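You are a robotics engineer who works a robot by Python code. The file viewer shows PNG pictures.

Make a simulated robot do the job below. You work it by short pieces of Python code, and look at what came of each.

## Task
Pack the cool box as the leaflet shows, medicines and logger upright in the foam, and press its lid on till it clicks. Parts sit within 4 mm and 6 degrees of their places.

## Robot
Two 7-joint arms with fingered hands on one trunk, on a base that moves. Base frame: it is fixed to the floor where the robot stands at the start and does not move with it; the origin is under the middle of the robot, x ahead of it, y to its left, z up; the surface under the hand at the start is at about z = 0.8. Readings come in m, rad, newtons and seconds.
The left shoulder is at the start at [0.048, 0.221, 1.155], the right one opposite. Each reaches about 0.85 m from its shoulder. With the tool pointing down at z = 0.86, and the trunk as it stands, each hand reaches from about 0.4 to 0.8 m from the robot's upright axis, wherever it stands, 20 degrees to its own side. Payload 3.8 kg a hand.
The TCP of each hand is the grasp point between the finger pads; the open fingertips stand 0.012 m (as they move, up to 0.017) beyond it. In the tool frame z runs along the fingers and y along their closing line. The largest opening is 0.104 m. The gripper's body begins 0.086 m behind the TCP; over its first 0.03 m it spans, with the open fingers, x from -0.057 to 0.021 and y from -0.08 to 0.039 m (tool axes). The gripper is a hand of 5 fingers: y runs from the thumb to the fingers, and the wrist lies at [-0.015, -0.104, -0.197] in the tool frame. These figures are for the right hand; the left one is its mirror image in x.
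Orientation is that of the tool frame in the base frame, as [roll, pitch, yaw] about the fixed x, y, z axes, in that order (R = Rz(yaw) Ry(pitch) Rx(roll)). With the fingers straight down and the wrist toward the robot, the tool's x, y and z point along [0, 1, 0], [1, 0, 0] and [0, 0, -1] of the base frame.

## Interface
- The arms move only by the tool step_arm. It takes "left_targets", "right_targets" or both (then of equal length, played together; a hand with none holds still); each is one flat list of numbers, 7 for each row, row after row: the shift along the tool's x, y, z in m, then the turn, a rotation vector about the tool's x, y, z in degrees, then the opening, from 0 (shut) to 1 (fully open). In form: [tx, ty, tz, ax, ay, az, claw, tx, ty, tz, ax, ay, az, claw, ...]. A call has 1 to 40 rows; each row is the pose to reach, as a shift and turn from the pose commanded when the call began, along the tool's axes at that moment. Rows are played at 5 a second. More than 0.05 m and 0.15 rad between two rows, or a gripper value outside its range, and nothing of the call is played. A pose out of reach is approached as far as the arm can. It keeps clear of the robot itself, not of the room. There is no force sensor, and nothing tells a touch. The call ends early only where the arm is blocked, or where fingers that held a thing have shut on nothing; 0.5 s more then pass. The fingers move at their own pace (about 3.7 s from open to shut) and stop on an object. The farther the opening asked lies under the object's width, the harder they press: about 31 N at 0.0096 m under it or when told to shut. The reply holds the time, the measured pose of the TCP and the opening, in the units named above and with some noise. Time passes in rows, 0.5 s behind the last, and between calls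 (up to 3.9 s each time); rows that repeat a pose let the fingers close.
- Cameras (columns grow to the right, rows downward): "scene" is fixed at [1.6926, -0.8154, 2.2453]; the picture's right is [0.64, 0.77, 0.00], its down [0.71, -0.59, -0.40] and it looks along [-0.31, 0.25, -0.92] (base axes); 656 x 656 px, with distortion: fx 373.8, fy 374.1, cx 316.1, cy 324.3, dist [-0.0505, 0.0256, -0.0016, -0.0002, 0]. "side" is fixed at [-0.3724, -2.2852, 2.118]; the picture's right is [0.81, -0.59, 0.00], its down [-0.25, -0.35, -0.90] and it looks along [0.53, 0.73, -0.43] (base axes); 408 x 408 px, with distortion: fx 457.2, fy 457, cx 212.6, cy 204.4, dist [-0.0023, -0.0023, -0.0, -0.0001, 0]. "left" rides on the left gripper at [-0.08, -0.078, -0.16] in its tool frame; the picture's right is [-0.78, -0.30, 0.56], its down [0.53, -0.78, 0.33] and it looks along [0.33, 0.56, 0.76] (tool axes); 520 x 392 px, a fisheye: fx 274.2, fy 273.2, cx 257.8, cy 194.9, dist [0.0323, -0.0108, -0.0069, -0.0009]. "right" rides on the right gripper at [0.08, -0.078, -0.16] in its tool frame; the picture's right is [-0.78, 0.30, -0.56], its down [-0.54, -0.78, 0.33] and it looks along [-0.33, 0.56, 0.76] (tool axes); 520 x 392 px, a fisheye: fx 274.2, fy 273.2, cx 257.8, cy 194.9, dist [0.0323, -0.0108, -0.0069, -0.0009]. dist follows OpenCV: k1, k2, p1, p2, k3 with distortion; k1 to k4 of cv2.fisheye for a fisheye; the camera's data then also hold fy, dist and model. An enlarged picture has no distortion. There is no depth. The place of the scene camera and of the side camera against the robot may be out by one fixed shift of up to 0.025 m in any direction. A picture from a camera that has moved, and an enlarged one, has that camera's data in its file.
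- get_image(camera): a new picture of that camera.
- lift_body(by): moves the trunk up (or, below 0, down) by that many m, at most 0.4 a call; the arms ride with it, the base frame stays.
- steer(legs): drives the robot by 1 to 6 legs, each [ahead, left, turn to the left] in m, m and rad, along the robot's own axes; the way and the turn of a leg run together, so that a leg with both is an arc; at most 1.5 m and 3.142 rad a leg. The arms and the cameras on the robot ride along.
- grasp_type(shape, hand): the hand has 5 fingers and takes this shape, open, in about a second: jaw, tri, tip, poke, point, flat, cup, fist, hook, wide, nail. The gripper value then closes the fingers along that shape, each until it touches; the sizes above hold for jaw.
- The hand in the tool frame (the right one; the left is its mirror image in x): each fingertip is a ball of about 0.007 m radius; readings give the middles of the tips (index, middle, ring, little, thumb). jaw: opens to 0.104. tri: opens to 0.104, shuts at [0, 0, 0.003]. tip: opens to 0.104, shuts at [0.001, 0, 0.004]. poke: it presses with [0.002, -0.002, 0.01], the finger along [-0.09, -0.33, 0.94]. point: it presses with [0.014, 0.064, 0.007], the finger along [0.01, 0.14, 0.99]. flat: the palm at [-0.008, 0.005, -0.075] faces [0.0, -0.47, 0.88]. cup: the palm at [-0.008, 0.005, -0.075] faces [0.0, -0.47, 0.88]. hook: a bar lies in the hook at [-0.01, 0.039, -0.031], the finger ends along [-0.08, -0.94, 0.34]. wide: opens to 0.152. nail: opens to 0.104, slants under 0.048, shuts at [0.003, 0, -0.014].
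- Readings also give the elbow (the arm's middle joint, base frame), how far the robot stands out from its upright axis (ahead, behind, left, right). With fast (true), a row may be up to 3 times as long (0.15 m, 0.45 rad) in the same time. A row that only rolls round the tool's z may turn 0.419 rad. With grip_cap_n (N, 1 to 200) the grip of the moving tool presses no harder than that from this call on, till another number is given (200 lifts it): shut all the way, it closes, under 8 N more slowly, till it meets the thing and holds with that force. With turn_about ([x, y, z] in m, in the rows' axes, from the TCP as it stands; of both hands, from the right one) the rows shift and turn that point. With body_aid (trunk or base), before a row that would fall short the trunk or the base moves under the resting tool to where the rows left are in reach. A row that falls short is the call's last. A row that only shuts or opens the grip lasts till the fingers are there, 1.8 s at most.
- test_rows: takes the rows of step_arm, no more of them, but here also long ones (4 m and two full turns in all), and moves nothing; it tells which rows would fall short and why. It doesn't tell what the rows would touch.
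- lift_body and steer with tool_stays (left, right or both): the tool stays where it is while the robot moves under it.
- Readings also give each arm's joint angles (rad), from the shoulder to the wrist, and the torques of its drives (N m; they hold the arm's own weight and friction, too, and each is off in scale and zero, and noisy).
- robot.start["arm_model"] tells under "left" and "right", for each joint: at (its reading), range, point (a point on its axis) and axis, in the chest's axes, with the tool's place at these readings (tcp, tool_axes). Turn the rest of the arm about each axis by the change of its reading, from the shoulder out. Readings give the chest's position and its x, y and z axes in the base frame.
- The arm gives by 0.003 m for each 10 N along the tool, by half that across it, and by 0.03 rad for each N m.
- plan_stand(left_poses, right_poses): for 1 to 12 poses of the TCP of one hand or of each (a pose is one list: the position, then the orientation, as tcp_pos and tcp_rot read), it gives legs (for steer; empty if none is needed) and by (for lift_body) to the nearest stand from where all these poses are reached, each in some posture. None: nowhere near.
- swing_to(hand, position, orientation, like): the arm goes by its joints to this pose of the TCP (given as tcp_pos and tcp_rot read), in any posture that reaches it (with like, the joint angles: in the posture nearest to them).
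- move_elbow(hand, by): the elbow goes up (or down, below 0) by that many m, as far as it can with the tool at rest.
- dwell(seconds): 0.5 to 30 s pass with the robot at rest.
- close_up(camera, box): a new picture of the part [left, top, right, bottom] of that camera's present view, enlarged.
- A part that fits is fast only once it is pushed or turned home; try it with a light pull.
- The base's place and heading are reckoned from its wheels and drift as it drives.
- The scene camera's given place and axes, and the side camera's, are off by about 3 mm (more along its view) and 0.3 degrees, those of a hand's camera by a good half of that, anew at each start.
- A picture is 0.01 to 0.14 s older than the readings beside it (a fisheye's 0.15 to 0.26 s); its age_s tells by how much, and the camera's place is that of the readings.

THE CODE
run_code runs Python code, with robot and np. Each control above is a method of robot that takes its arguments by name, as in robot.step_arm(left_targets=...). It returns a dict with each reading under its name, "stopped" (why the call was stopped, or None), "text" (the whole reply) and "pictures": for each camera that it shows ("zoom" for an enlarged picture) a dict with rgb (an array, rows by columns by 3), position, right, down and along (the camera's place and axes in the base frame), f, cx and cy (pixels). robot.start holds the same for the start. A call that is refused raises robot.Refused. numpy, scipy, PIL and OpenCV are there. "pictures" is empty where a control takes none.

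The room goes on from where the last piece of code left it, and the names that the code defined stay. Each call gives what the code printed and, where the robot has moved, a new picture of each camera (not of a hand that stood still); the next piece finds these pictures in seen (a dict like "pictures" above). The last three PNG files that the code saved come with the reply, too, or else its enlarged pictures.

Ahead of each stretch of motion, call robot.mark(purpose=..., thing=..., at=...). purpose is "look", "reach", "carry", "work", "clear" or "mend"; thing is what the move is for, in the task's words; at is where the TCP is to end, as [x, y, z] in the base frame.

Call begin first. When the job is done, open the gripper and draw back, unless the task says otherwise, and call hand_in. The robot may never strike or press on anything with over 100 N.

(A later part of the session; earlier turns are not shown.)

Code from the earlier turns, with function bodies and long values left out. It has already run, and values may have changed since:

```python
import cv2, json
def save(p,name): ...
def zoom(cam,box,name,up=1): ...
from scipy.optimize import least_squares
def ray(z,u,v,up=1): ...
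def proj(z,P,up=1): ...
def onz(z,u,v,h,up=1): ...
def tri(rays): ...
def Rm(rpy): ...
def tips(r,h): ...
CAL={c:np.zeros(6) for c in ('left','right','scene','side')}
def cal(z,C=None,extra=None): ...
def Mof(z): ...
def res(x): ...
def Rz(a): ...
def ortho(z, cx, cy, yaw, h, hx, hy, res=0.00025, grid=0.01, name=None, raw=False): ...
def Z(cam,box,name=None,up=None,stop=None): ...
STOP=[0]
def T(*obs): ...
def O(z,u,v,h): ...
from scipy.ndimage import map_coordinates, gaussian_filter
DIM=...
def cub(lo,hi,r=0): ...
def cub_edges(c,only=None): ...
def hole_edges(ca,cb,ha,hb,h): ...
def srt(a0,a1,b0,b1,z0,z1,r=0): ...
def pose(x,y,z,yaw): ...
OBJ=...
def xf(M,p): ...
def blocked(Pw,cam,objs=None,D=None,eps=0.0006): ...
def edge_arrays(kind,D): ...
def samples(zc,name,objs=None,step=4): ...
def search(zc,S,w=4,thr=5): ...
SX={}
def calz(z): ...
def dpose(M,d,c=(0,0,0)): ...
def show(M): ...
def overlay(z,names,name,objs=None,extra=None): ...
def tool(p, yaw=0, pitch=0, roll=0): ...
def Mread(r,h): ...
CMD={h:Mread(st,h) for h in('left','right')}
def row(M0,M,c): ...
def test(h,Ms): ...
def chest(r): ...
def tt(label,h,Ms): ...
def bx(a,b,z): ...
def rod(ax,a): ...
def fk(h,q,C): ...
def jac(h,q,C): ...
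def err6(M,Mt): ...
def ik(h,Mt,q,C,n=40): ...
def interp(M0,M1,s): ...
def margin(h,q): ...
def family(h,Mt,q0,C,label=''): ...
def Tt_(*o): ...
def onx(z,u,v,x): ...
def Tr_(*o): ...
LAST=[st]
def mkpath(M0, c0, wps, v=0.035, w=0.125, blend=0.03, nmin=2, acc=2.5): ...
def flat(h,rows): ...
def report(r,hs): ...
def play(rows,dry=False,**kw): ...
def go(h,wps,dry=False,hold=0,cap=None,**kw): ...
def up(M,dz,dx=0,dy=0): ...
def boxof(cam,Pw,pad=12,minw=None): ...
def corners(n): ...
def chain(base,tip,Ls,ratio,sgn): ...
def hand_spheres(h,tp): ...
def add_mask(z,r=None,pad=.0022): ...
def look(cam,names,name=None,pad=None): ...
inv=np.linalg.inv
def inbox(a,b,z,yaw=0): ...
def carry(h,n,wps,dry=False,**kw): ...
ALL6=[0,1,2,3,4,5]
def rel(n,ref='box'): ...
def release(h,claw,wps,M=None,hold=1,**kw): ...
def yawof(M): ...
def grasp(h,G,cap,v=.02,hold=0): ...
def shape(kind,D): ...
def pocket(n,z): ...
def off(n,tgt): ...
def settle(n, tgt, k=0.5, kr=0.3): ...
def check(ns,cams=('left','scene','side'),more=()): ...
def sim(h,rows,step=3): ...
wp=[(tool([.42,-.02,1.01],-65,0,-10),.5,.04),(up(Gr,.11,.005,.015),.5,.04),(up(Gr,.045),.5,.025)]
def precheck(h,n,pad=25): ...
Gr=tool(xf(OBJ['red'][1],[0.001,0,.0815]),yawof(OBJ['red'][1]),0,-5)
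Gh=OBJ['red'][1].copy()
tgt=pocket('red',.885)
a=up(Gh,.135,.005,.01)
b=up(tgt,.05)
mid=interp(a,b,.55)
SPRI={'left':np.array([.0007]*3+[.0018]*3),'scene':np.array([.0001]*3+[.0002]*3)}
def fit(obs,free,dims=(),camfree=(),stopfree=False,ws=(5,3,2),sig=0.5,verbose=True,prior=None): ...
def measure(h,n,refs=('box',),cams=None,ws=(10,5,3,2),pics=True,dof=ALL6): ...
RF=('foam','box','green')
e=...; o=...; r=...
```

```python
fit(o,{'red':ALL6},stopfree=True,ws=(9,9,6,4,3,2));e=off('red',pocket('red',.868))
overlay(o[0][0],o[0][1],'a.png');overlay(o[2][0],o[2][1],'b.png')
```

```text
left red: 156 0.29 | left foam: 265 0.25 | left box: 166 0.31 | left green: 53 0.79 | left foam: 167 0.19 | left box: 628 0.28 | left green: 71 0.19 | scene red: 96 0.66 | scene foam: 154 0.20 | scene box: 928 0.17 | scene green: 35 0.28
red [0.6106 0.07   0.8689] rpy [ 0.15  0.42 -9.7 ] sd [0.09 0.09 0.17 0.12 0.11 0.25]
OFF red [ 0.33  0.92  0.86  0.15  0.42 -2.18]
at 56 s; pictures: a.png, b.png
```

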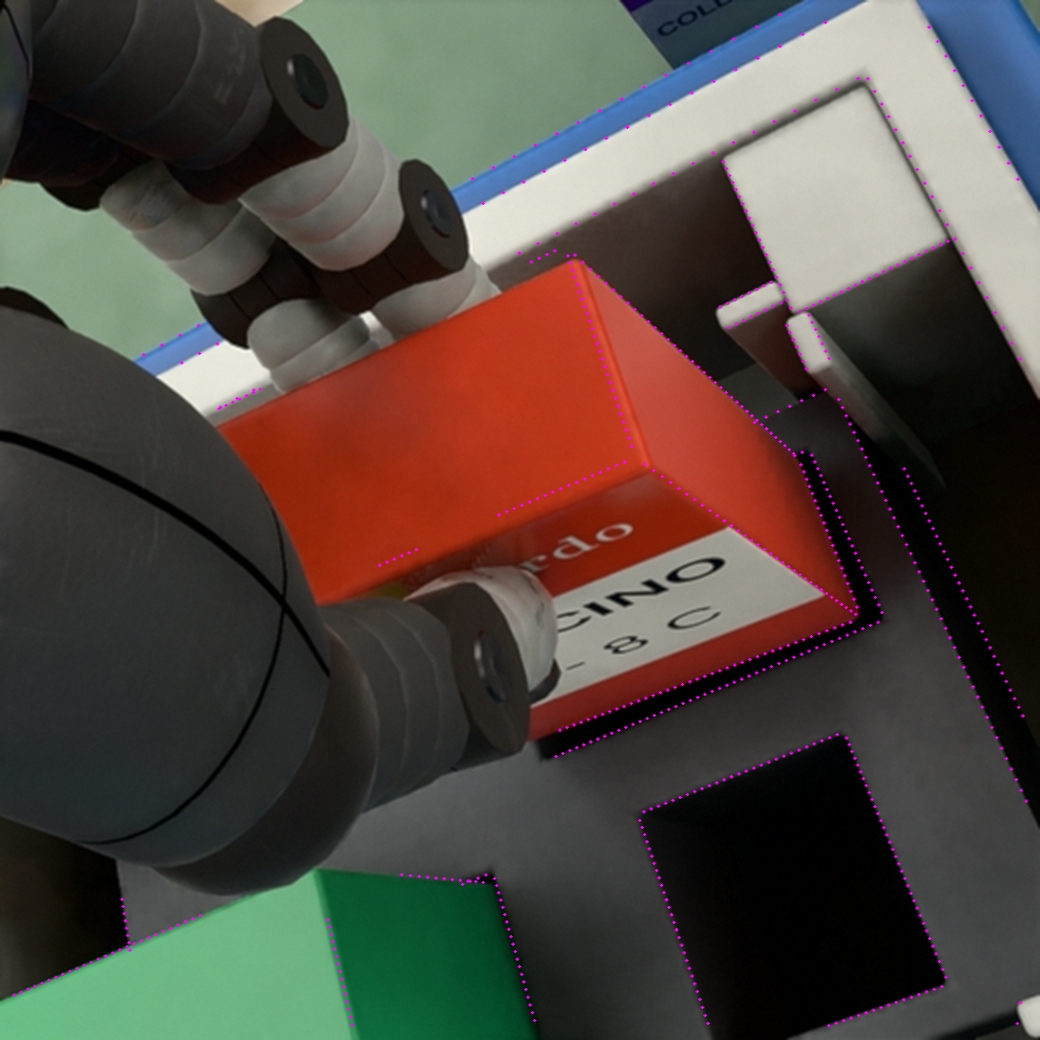

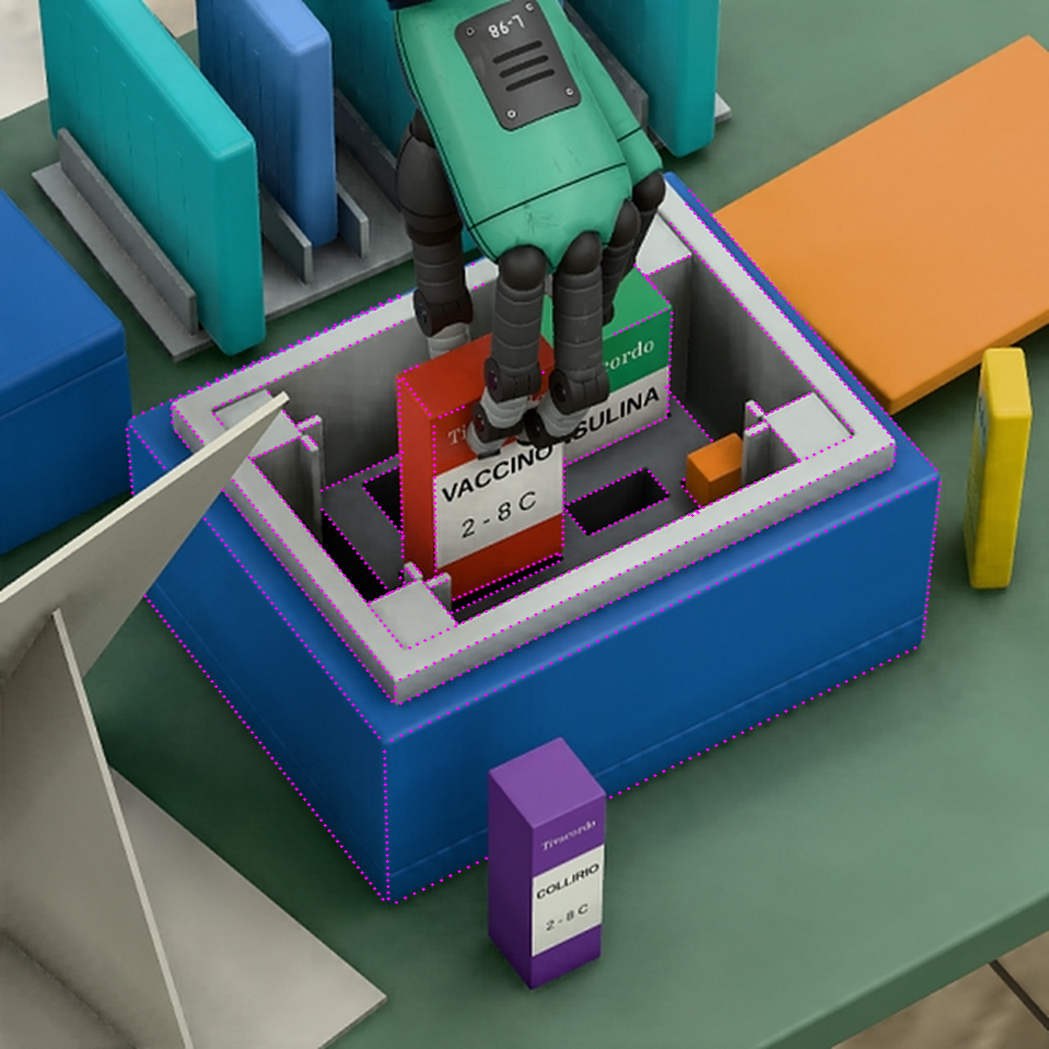

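```python
fit(o[:2],{'red':ALL6},stopfree=True,ws=(9,9,6,4,3,2));e=off('red',pocket('red',.868))
o_old=o
SX.pop(('left',STOP[0]));STOP[0]+=1
o=measure('left','red',refs=RF);e=off('red',pocket('red',.868))
print(o[0][0]['position'],o_old[0][0]['position'],o[0][0]['age_s'],o_old[0][0]['age_s'],SX[('left',STOP[0])])
```

```text
left red: 54 0.06 | left foam: 263 0.25 | left box: 166 0.31 | left green: 53 0.77 | left foam: 167 0.19 | left box: 628 0.28 | left green: 71 0.20
red [0.6129 0.071  0.8629] rpy [-0.23  1.71 -7.68] sd [4.16 1.16 6.52 1.22 4.15 1.02]
OFF red [ 2.48  2.14 -5.06 -0.23  1.71 -0.16]
left red: 157 0.29 | left foam: 242 0.29 | left box: 164 0.34 | left green: 49 0.92 | left foam: 170 0.20 | left box: 628 0.30 | left green: 71 0.24 | scene red: 95 0.70 | scene foam: 154 0.20 | scene box: 928 0.17 | scene green: 35 0.28
red [0.6105 0.07   0.8689] rpy [ 0.12  0.47 -9.69] sd [0.09 0.08 0.18 0.12 0.11 0.25]
OFF red [ 0.27  0.91  0.87  0.12  0.47 -2.17]
[0.527  0.0131 1.1166] [0.527  0.0131 1.1166] 0.204 0.204 [-0.0003 -0.0002  0.0008  0.0015 -0.0012  0.0005]
at 56 s; pictures: a.png, b.png
```

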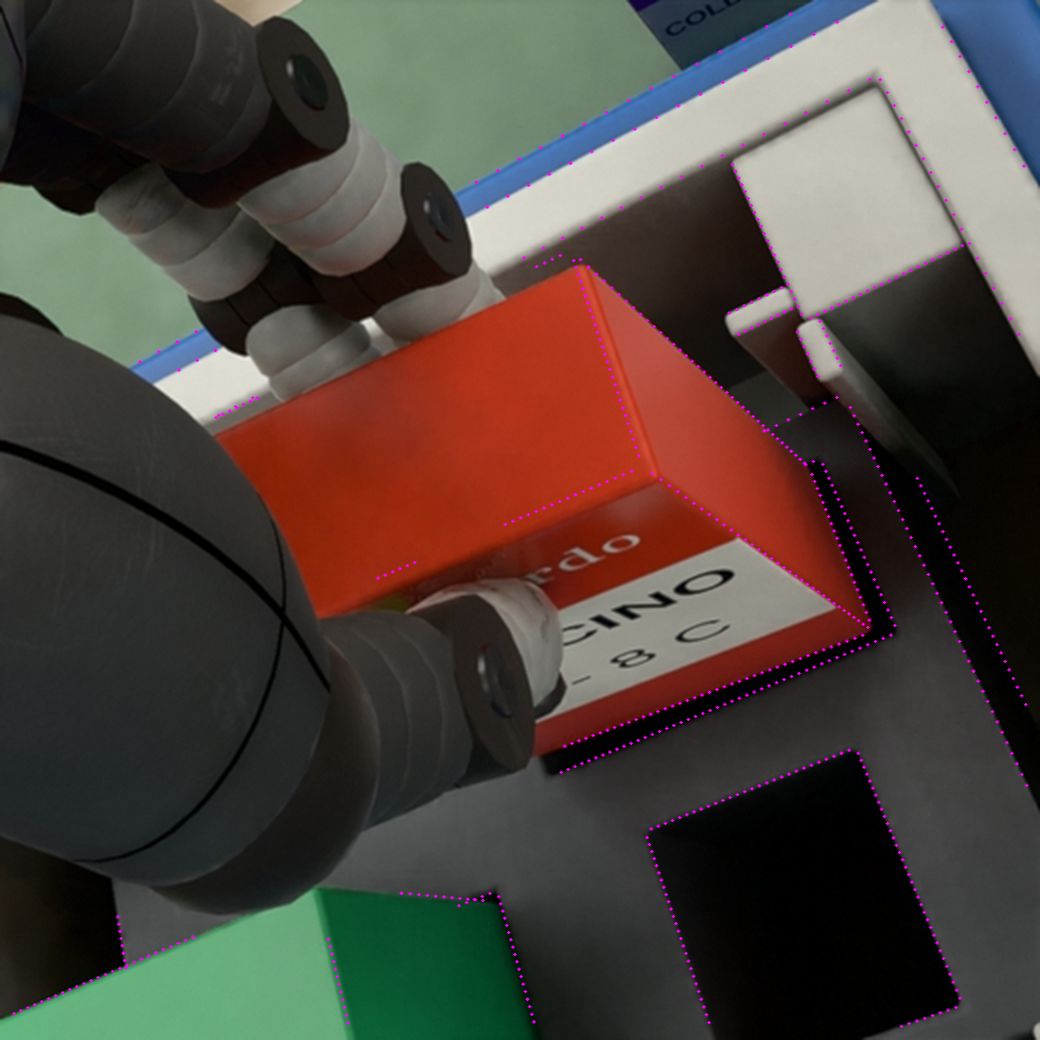

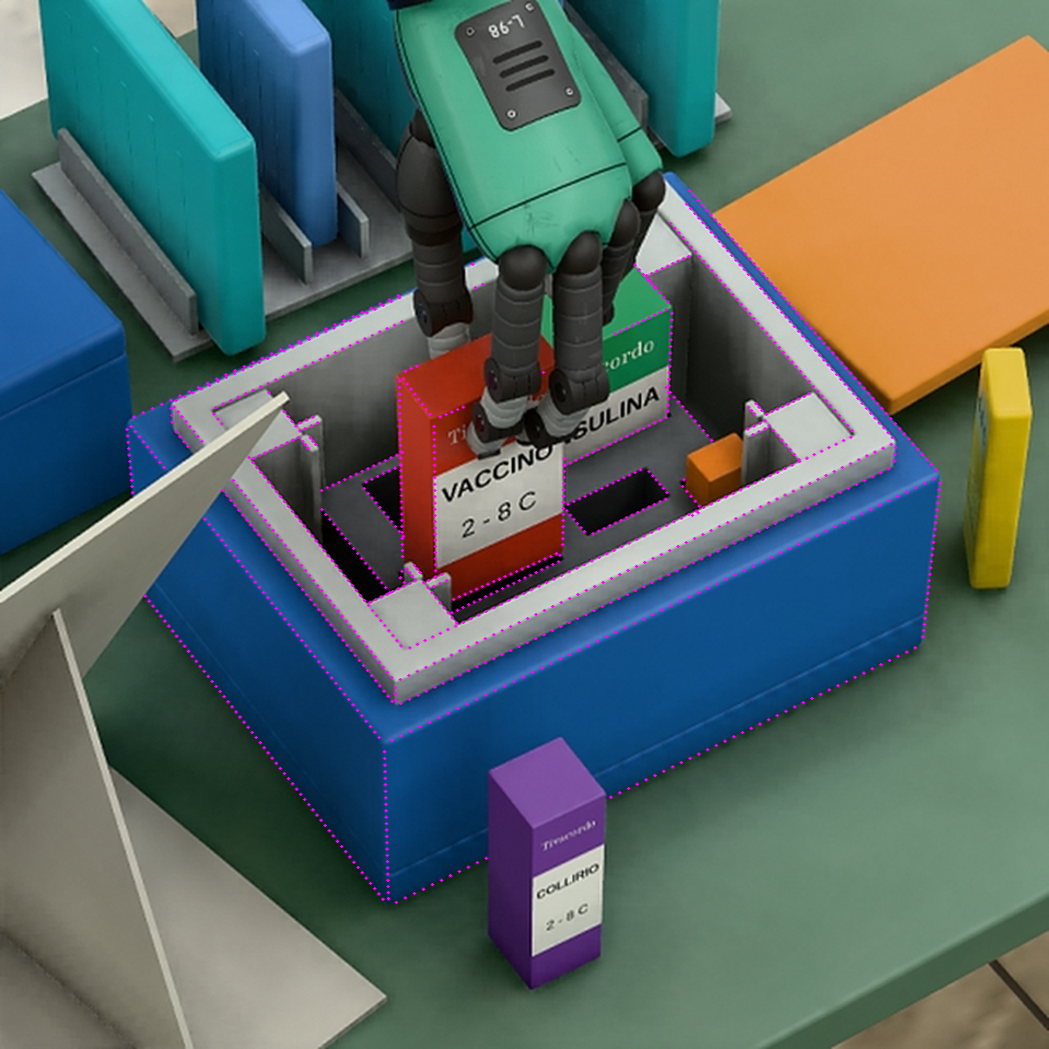

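```python
def rest(s=.5):
    r=robot.dwell(seconds=s);STOP[0]+=1;LAST[0]=r;return r
r=rest();report(r,['left'])
o=measure('left','red',refs=RF);e=off('red',pocket('red',.868));print(SX[('left',STOP[0])])
```

```text
left tcp [0.6131, 0.0672, 0.9492] err mm [-0.2 -2.2 -0.4] deg [-0.02  0.23  0.17] w 0.0168 elbow [0.2999, 0.3676, 1.1485]
  q [1.686, 0.628, -1.583, 1.607, 1.052, -1.084, 1.054] tau [17.29, -0.77, 8.19, 0.37, -0.59, 0.44, 0.06]
  tips [[-0.0091, 0.0125, 0.0054], [0.0093, 0.0148, 0.0039], [0.0254, -0.0042, -0.0659], [0.0367, -0.0052, -0.07], [0.0008, -0.0202, 0.0028]]
  chest [0.0086, -0.0012, 1.1594] stopped None t 56.1
left red: 142 0.24 | left foam: 246 0.26 | left box: 164 0.31 | left green: 51 0.48 | left foam: 164 0.20 | left box: 630 0.28 | left green: 72 0.21 | scene red: 92 0.73 | scene foam: 152 0.19 | scene box: 931 0.17 | scene green: 35 0.26
red [0.6103 0.0699 0.8687] rpy [ 0.04  0.55 -9.84] sd [0.09 0.09 0.18 0.12 0.11 0.25]
OFF red [ 0.07  0.77  0.69  0.04  0.55 -2.33]
[ 0.0002  0.0002  0.0015  0.0017 -0.0012  0.0008]
at 56 s; pictures: scene, side, a.png, b.png
```

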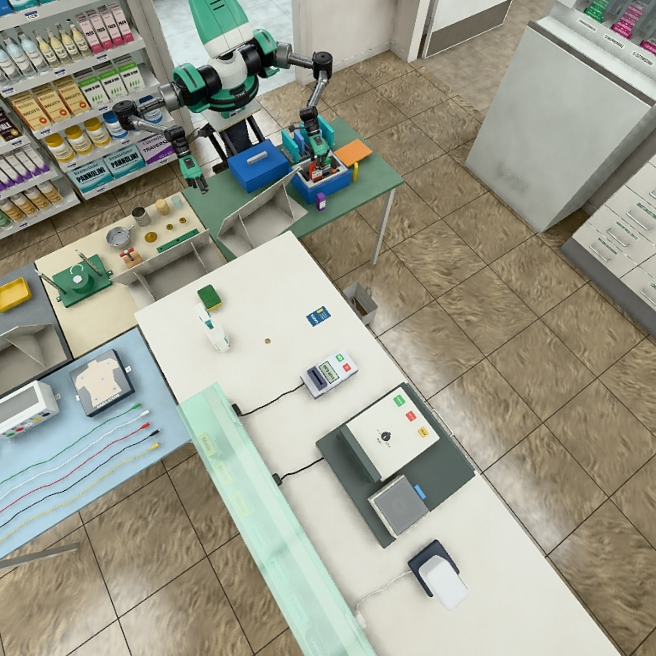

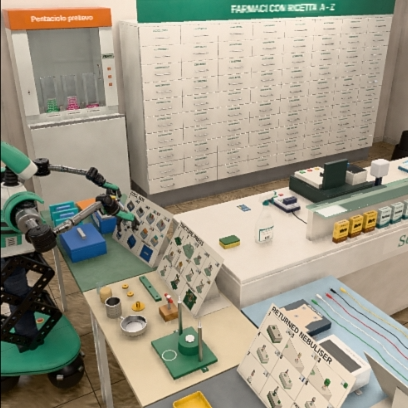

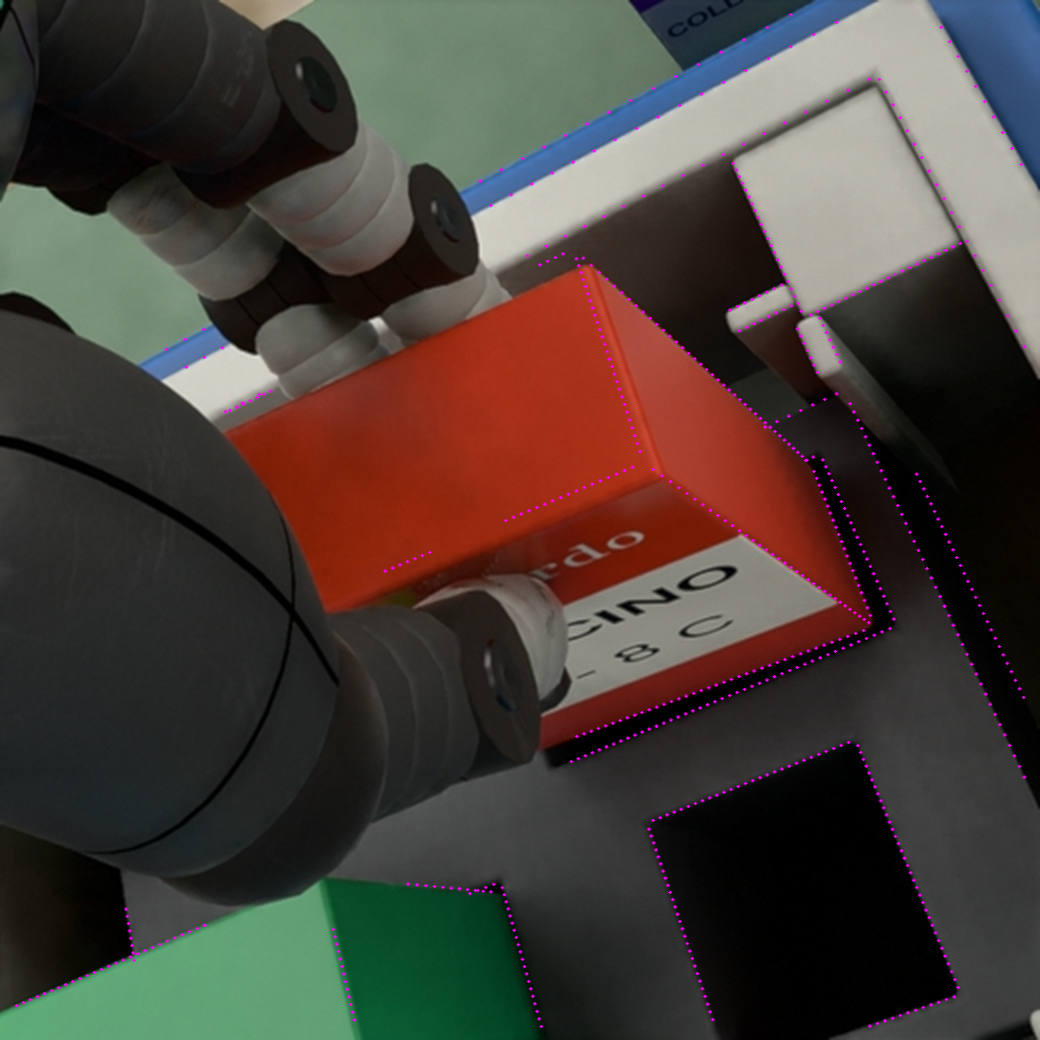

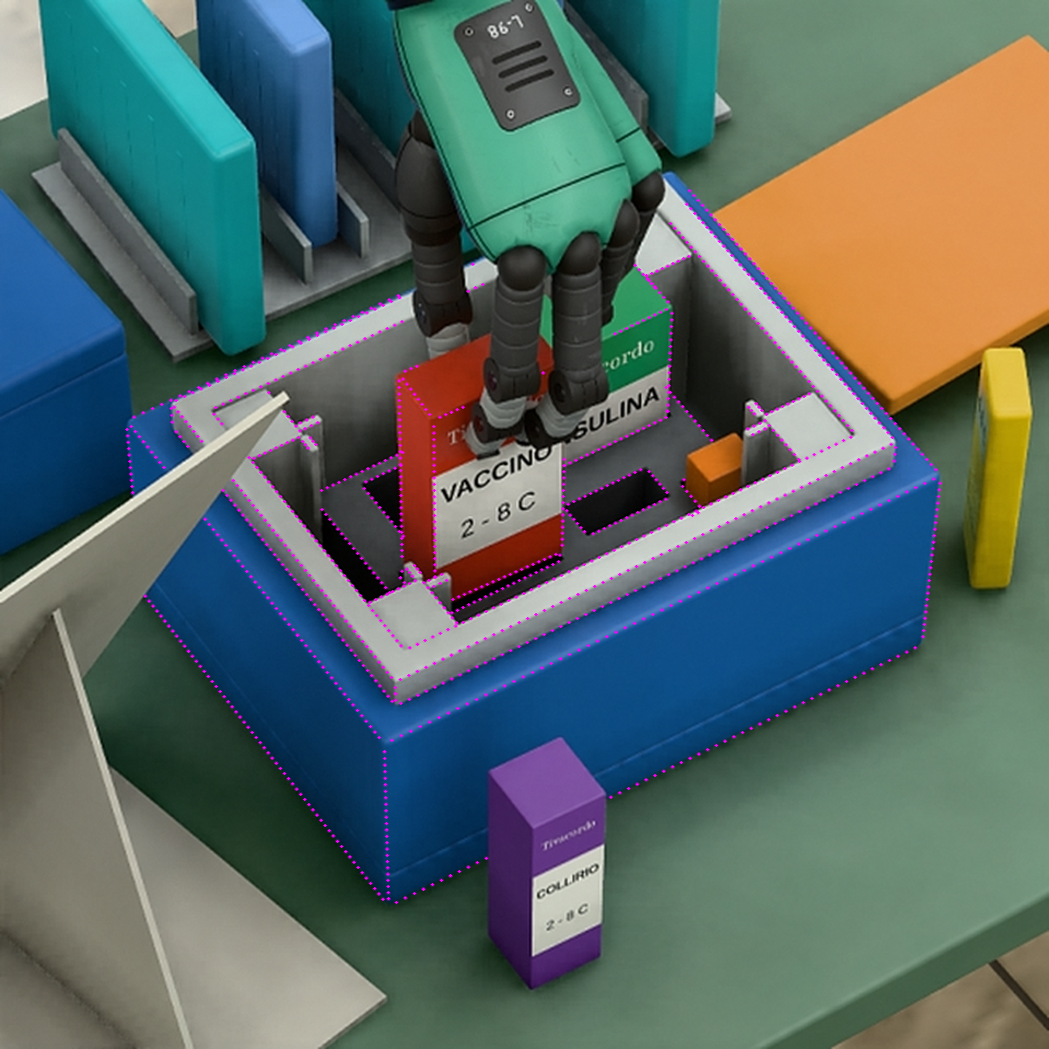

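```python
HUE={'red':(8,15,.45),'green':(145,20,.33),'purple':(280,25,.25),'logger':(50,12,.5),'long':(178,14,.45),'short':(215,14,.3),'div':(28,10,.5),'lid':(214,10,.5)}
_samples=samples
def samples(zc,name,objs=None,step=4):
    S=_samples(zc,name,objs,step)
    if S is not None: S['kind']=np.array([(objs or OBJ)[name][0]]*len(S['i']))
    return S
def search(zc,S,w=4,thr=3.5):
    if 'blur' not in zc: zc['blur']=gaussian_filter(zc['rgb'].astype(np.float32),(0.6,0.6,0))
    nr=np.stack([-S['tg'][:,1],S['tg'][:,0]],1); s=np.arange(-w-3,w+3.01,0.25); tt=np.array([-2,-1,0,1,2.])
    q=S['q'][:,None,None,:]+s[None,:,None,None]*nr[:,None,None,:]+tt[None,None,:,None]*S['tg'][:,None,None,:]
    pr=np.stack([map_coordinates(zc['blur'][...,c],[q[...,1],q[...,0]],order=1,mode='nearest').mean(2) for c in range(3)],-1)
    g=np.linalg.norm(pr[:,12:-8]-pr[:,8:-12],axis=-1);s2=s[10:-10]
    g=gaussian_filter(g,(0,1.5));lk=np.ones_like(g)
    if S['kind'][0] in HUE:
        h0,dh,sm=HUE[S['kind'][0]];hsv=cv2.cvtColor((pr/255).astype(np.float32),cv2.COLOR_RGB2HSV)
        m=(np.abs((hsv[...,0]-h0+180)%360-180)<dh)&(hsv[...,1]>sm)
        lk=np.where(m[:,2:-18]|m[:,18:-2],1,0.0)
    k=np.argmax(lk*g*np.exp(-0.5*(s2/(w*0.9))**2),1);idx=np.arange(len(k));good=lk[idx,k]>0
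    for _ in range(6):
        k=np.clip(k,1,len(s2)-2);k=k+(g[idx,k+1]>g[idx,k])*1-(g[idx,k-1]>g[idx,k])*1
    ok=(k>0)&(k<len(s2)-1)&good;k=np.clip(k,1,len(s2)-2)
    a,b,c=g[idx,k-1],g[idx,k],g[idx,k+1];ok&=(b>thr)&(b>=a)&(b>=c)
    of=s2[k]+0.25*np.clip(0.5*(a-c)/np.minimum(a-2*b+c,-1e-6),-1,1)
    S=dict(S);S['nr']=nr;S['hit']=S['q']+of[:,None]*nr;S['off']=of
    return {k:v[ok] for k,v in S.items()}
fit(o,{'red':ALL6},stopfree=True,ws=(10,8,5,3,2));e=off('red',pocket('red',.868))
overlay(o[0][0],o[0][1],'a.png');overlay(o[2][0],o[2][1],'b.png')
```

```text
left red: 172 0.14 | left foam: 253 0.26 | left box: 164 0.29 | left green: 49 0.39 | left foam: 170 0.21 | left box: 629 0.28 | left green: 69 0.21 | scene red: 97 0.28 | scene foam: 152 0.19 | scene box: 935 0.17 | scene green: 28 0.30
red [0.6106 0.0701 0.8677] rpy [ 0.73 -0.79 -9.46] sd [0.08 0.08 0.13 0.09 0.08 0.16]
OFF red [ 0.34  1.01 -0.34  0.73 -0.79 -1.94]
at 56 s; pictures: a.png, b.png
```

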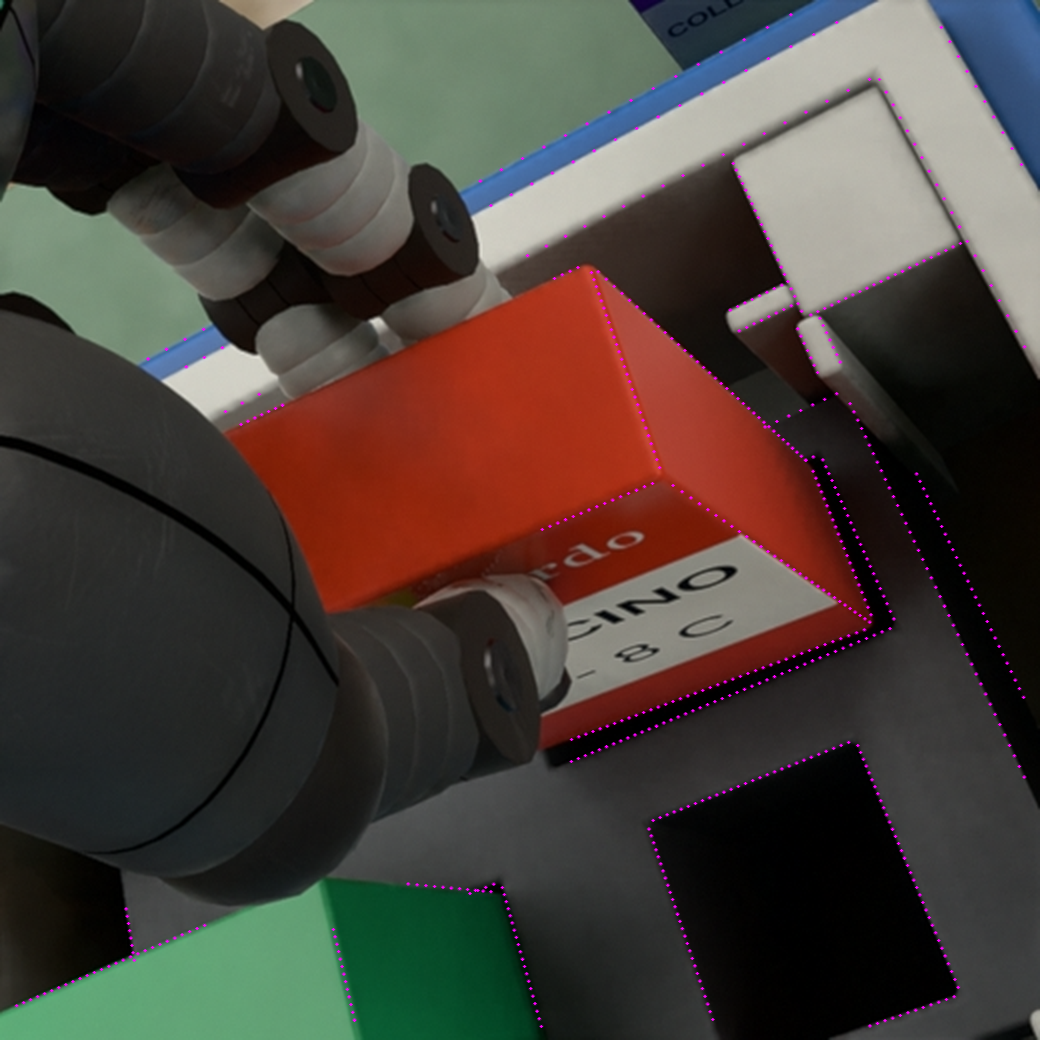

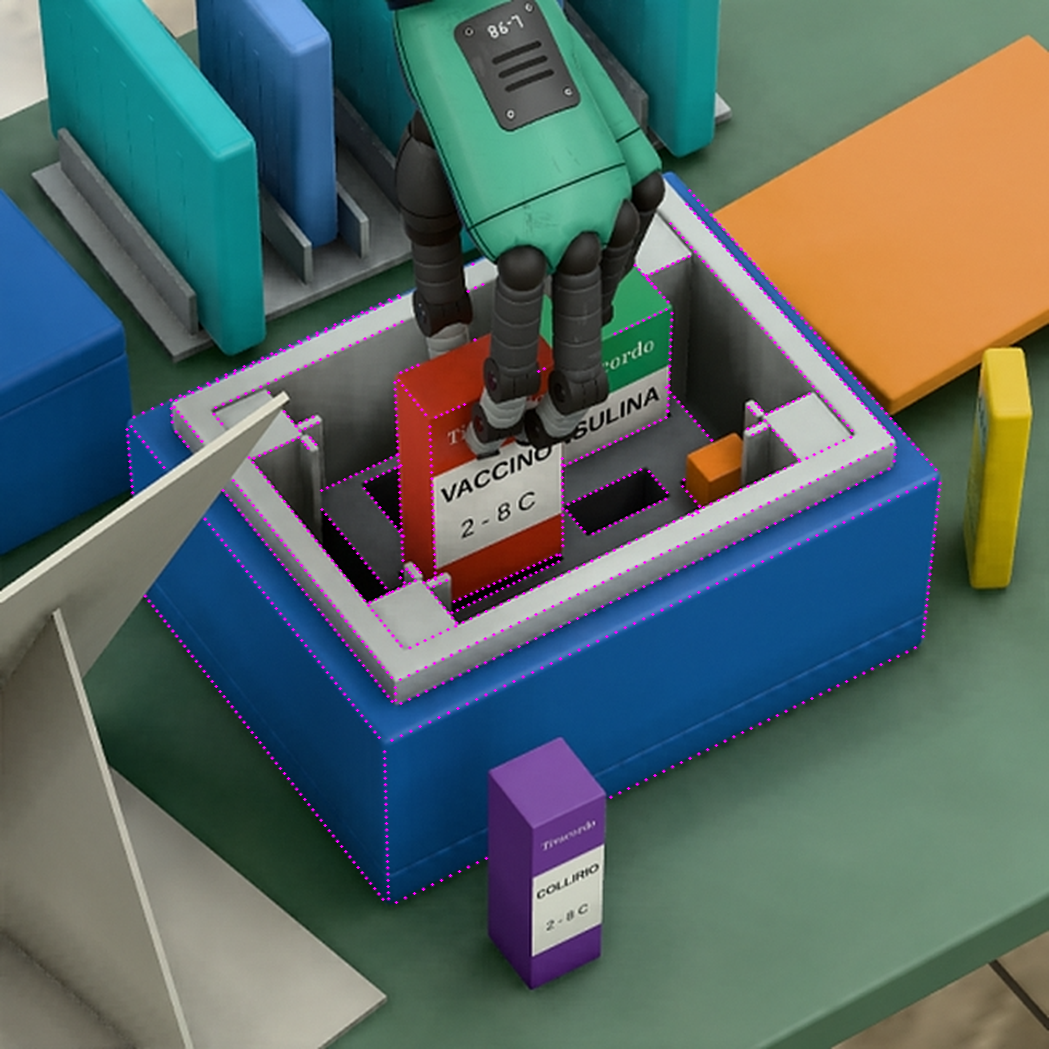

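```python
settle('red',pocket('red',.868),.8,.8)
r=carry('left','red',[(pocket('red',.8662),.003)],acc=1.0)
o=measure('left','red',refs=RF);e=off('red',pocket('red',.8662))
def fits(e,ha,hb,c=1.0): return abs(e[0])+abs(np.radians(e[5]))*hb<c and abs(e[1])+abs(np.radians(e[5]))*ha<c
if fits(e,13,28,1.2):
    settle('red',pocket('red',.8662),.5,0)
    r=carry('left','red',[(pocket('red',.865),.003),(pocket('red',.857),.006)],acc=1.2)
    o=measure('left','red',refs=RF);e=off('red',pocket('red',.857))
```

```text
left tcp [0.6141, 0.0695, 0.9478] err mm [ 0.1  0.1 -0.3] deg [ 0.14 -0.23 -0.14] w 0.0168 elbow [0.3036, 0.3693, 1.1507]
  q [1.682, 0.625, -1.581, 1.602, 1.047, -1.093, 1.077] tau [17.34, -0.78, 8.12, 0.01, -0.54, 0.48, 0.02]
  tips [[-0.0091, 0.0125, 0.0054], [0.0093, 0.0148, 0.0039], [0.0254, -0.0042, -0.0659], [0.0367, -0.0052, -0.07], [0.0008, -0.0202, 0.0028]]
  chest [0.0086, -0.0012, 1.1594] stopped None t 56.9
left red: 174 0.52 | left foam: 276 0.28 | left box: 176 0.32 | left green: 26 0.83 | left foam: 173 0.27 | left box: 625 0.30 | left green: 63 0.30 | scene red: 77 0.96 | scene foam: 153 0.20 | scene box: 929 0.17 | scene green: 26 0.25
red [0.6083 0.0701 0.8664] rpy [ 0.55  1.37 -7.73] sd [0.09 0.09 0.14 0.11 0.09 0.16]
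OFF red [-1.89  0.72  0.18  0.55  1.37 -0.21]
at 57 s; pictures: scene, side, a.png, b.png
```

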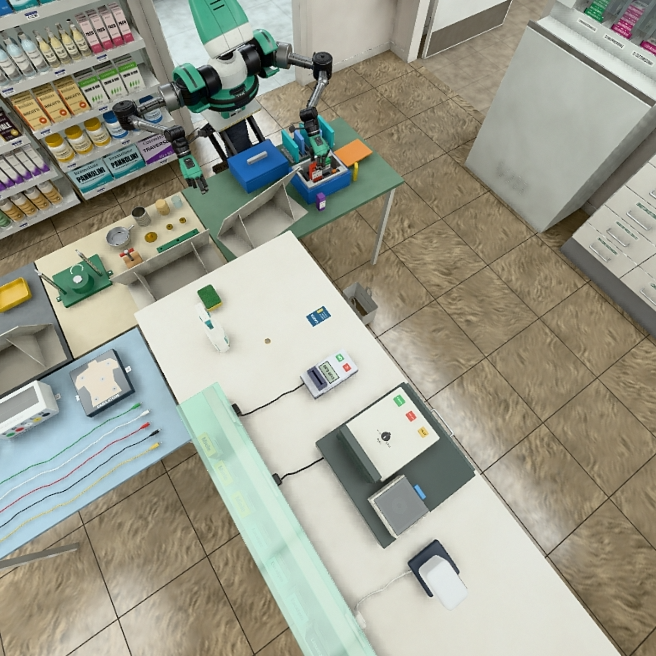

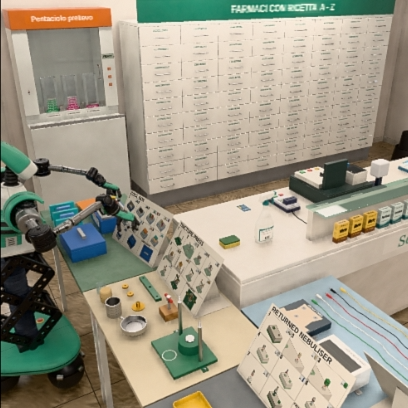

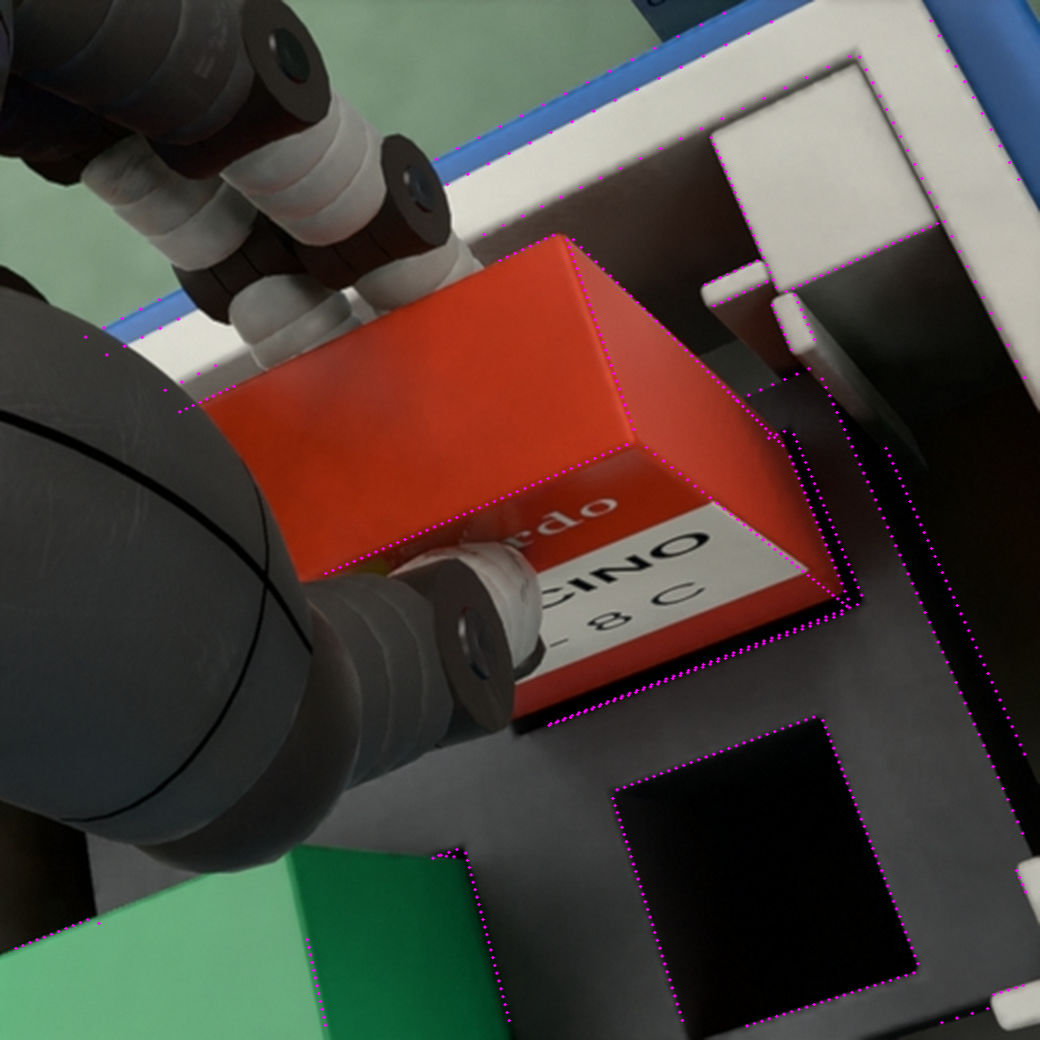

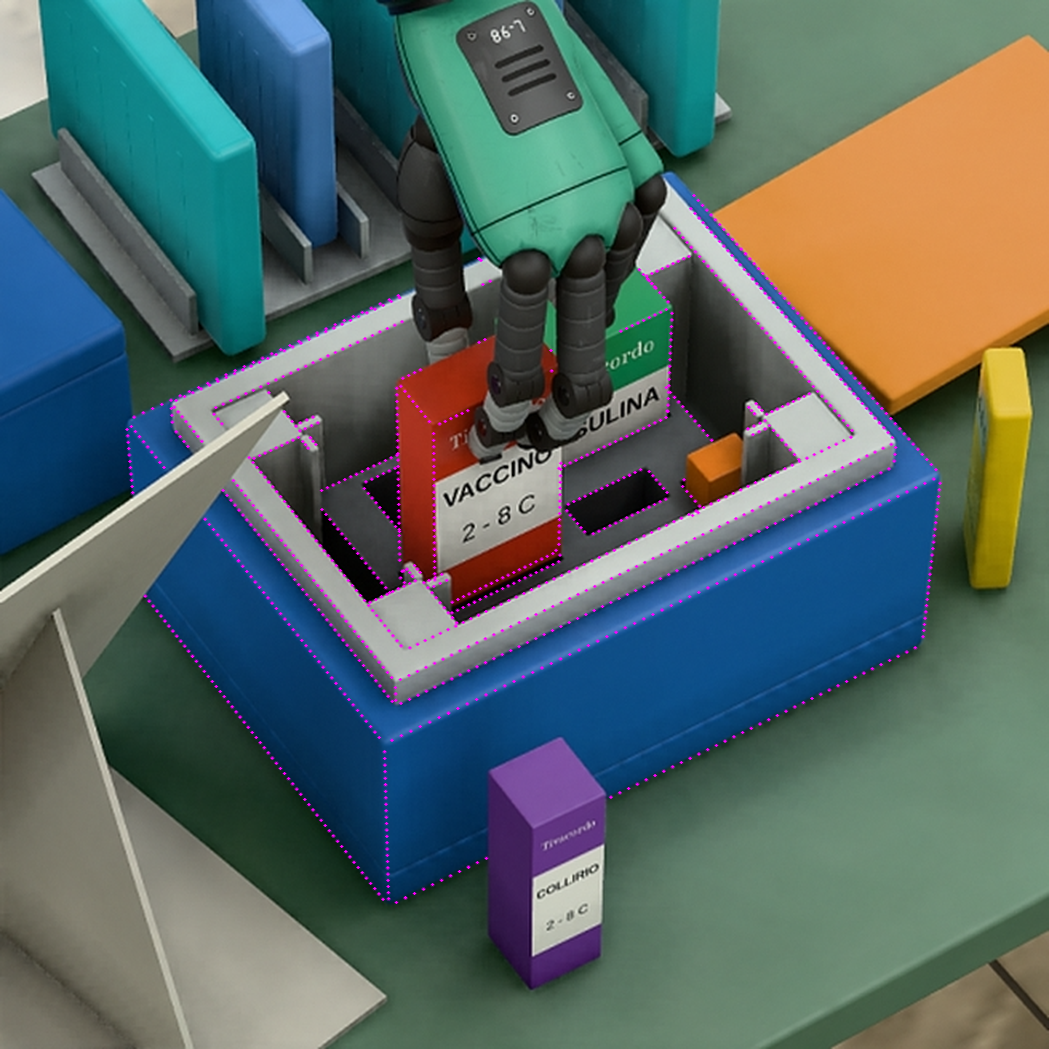

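```python
def samples(zc,name,objs=None,step=4):
    S=_samples(zc,name,objs,step)
    if S is not None:
        kind,M=(objs or OBJ)[name];S['kind']=np.array([kind]*len(S['i']))
        mw=S['m']@M[:3,:3].T;v=zc['position']-S['pw'];v/=np.linalg.norm(v,axis=1)[:,None]
        S['sil']=np.abs((mw*v).sum(1))<.05
        d=proj(zc,S['pw']+mw*.001)-S['q'];S['out']=np.sign(-S['tg'][:,1]*d[:,0]+S['tg'][:,0]*d[:,1])
    return S
def search(zc,S,w=4,thr=3.5):
    if 'blur' not in zc: zc['blur']=gaussian_filter(zc['rgb'].astype(np.float32),(0.6,0.6,0))
    nr=np.stack([-S['tg'][:,1],S['tg'][:,0]],1)*np.where(S['out']==0,1,S['out'])[:,None]; s=np.arange(-w-3,w+3.01,0.25); tt=np.array([-2,-1,0,1,2.])
    q=S['q'][:,None,None,:]+s[None,:,None,None]*nr[:,None,None,:]+tt[None,None,:,None]*S['tg'][:,None,None,:]
    pr=np.stack([map_coordinates(zc['blur'][...,c],[q[...,1],q[...,0]],order=1,mode='nearest').mean(2) for c in range(3)],-1)
    g=np.linalg.norm(pr[:,12:-8]-pr[:,8:-12],axis=-1);s2=s[10:-10]
    g=gaussian_filter(g,(0,1.5));lk=np.ones_like(g)
    if S['kind'][0] in HUE:
        h0,dh,sm=HUE[S['kind'][0]];hsv=cv2.cvtColor((pr/255).astype(np.float32),cv2.COLOR_RGB2HSV)
        ch=hsv[...,1]*hsv[...,2]*((np.abs((hsv[...,0]-h0+180)%360-180)<dh)&(hsv[...,1]>sm))
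        ci,co=ch[:,2:-18],ch[:,18:-2]
        lk=np.where(S['sil'][:,None],(ci>.08)&(co<.6*ci),(ci>.08)|(co>.08))*1.0
    k=np.argmax(lk*g*np.exp(-0.5*(s2/(w*0.9))**2),1);idx=np.arange(len(k));good=lk[idx,k]>0
    for _ in range(6):
        k=np.clip(k,1,len(s2)-2);k=k+(g[idx,k+1]>g[idx,k])*1-(g[idx,k-1]>g[idx,k])*1
    ok=(k>0)&(k<len(s2)-1)&good;k=np.clip(k,1,len(s2)-2)
    a,b,c=g[idx,k-1],g[idx,k],g[idx,k+1];ok&=(b>thr)&(b>=a)&(b>=c)
    of=s2[k]+0.25*np.clip(0.5*(a-c)/np.minimum(a-2*b+c,-1e-6),-1,1)
    S=dict(S);S['nr']=nr;S['hit']=S['q']+of[:,None]*nr;S['off']=of
    return {k:v[ok] for k,v in S.items()}
fit(o,{'red':ALL6},stopfree=True,ws=(10,8,5,3,2));e=off('red',pocket('red',.8662))
overlay(o[0][0],o[0][1],'a.png')
```

```text
left red: 194 0.30 | left foam: 276 0.27 | left box: 176 0.33 | left green: 26 0.84 | left foam: 173 0.25 | left box: 625 0.30 | left green: 63 0.29 | scene red: 97 0.18 | scene foam: 153 0.21 | scene box: 930 0.17 | scene green: 26 0.29
red [0.6109 0.0697 0.8666] rpy [ 0.38 -0.48 -7.83] sd [0.08 0.08 0.12 0.09 0.08 0.15]
OFF red [ 0.73  0.62  0.38  0.38 -0.48 -0.31]
at 57 s; pictures: a.png
```

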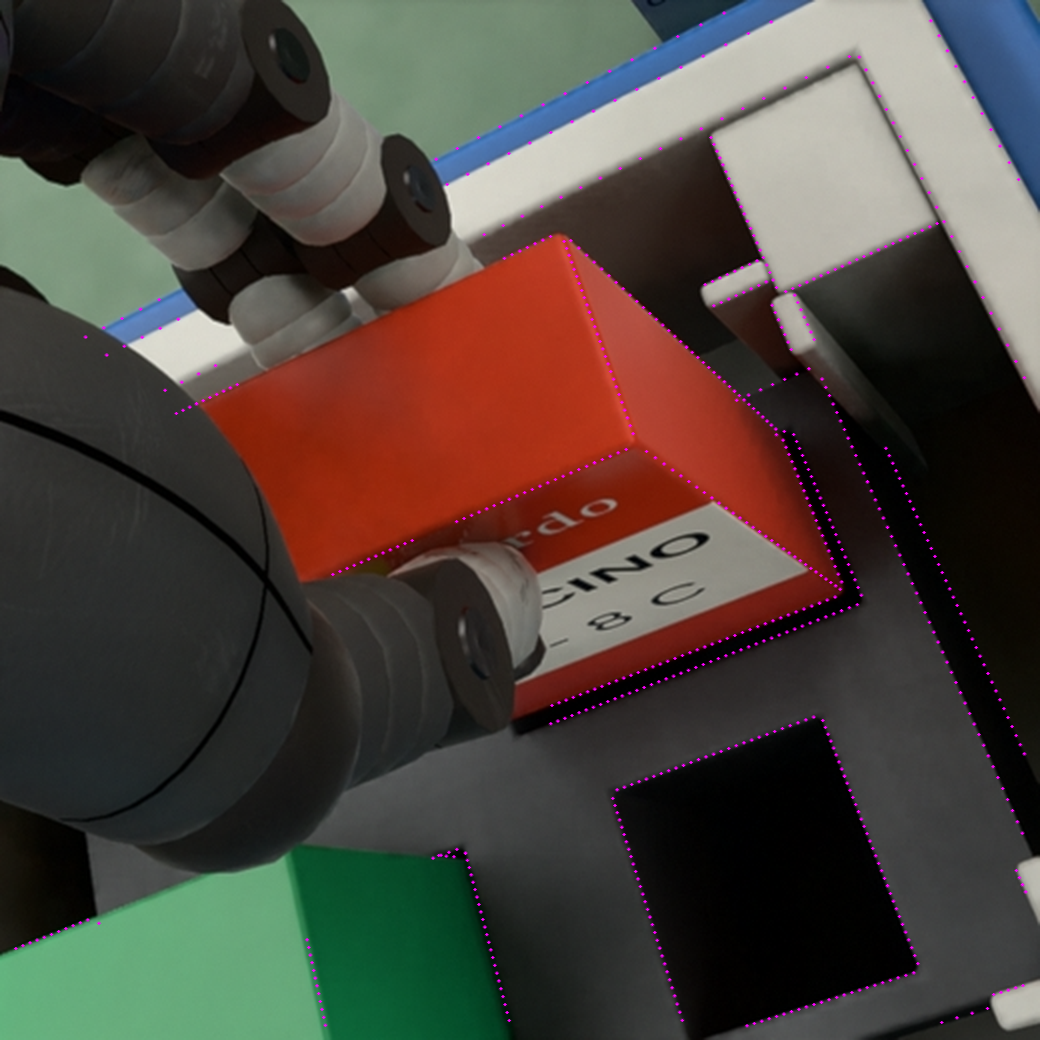

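```python
settle('red',pocket('red',.8662),.8,0)
r=carry('left','red',[(pocket('red',.8655),.002),(pocket('red',.857),.006)],acc=1.2)
o=measure('left','red',refs=RF);e=off('red',pocket('red',.857))
assert e[2]<2 and np.abs(e[3:]).max()<2
settle('red',pocket('red',.857),.4,.3)
r=carry('left','red',[(pocket('red',.8245),.012)],acc=1.5)
o=measure('left','red',refs=RF);e=off('red',pocket('red',.824))
```

```text
left tcp [0.6139, 0.0696, 0.938] err mm [ 0.6  0.6 -0.5] deg [ 0.15 -0.11 -0.16] w 0.0159 elbow [0.3035, 0.3685, 1.1451]
  q [1.665, 0.625, -1.587, 1.602, 1.03, -1.08, 1.086] tau [16.83, -0.52, 7.99, 0.57, -0.77, 0.5, 0.12]
  tips [[-0.0091, 0.0125, 0.0054], [0.0093, 0.0148, 0.0039], [0.0254, -0.0042, -0.0659], [0.0367, -0.0052, -0.07], [0.0001, -0.0217, 0.0032]]
  chest [0.0086, -0.0012, 1.1594] stopped None t 57.9
left red: 136 0.16 | left foam: 276 0.28 | left box: 176 0.32 | left green: 15 0.13 | left foam: 180 0.21 | left box: 624 0.24 | left green: 59 0.18 | scene red: 71 0.25 | scene foam: 143 0.18 | scene box: 926 0.17 | scene green: 24 0.31
red [0.6102 0.0691 0.8571] rpy [ 0.46 -0.55 -6.43] sd [0.26 0.13 0.15 0.13 0.19 0.18]
OFF red [ 0.12 -0.05  0.13  0.46 -0.55  1.09]
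left tcp [0.6141, 0.0691, 0.906] err mm [ 0.6 -0.1  0.1] deg [-0.11  0.08  0.19] w 0.0159 elbow [0.3016, 0.3634, 1.1328]
  q [1.634, 0.62, -1.628, 1.587, 0.997, -1.019, 1.112] tau [16.94, -0.68, 7.89, 0.42, -0.67, 0.5, 0.04]
  tips [[-0.0091, 0.0125, 0.0054], [0.0093, 0.0148, 0.0039], [0.0254, -0.0042, -0.0659], [0.0367, -0.0052, -0.07], [0.0001, -0.0217, 0.0032]]
  chest [0.0089, -0.0007, 1.1592] stopped None t 59.0
left red: 109 0.22 | left foam: 241 0.29 | left box: 192 0.50 | left green: 9 1.50 | left foam: 146 0.26 | left box: 564 0.27 | left green: 65 0.34 | scene red: 45 0.62 | scene foam: 134 0.43 | scene box: 939 0.18 | scene green: 9 0.18
red [0.6108 0.069  0.8257] rpy [ 0.27 -0.17 -6.48] sd [0.7  0.28 0.18 0.24 0.5  0.21]
OFF red [ 0.69 -0.09  1.72  0.27 -0.17  1.03]
at 59 s; pictures: scene, left, side, a.png, b.png
```

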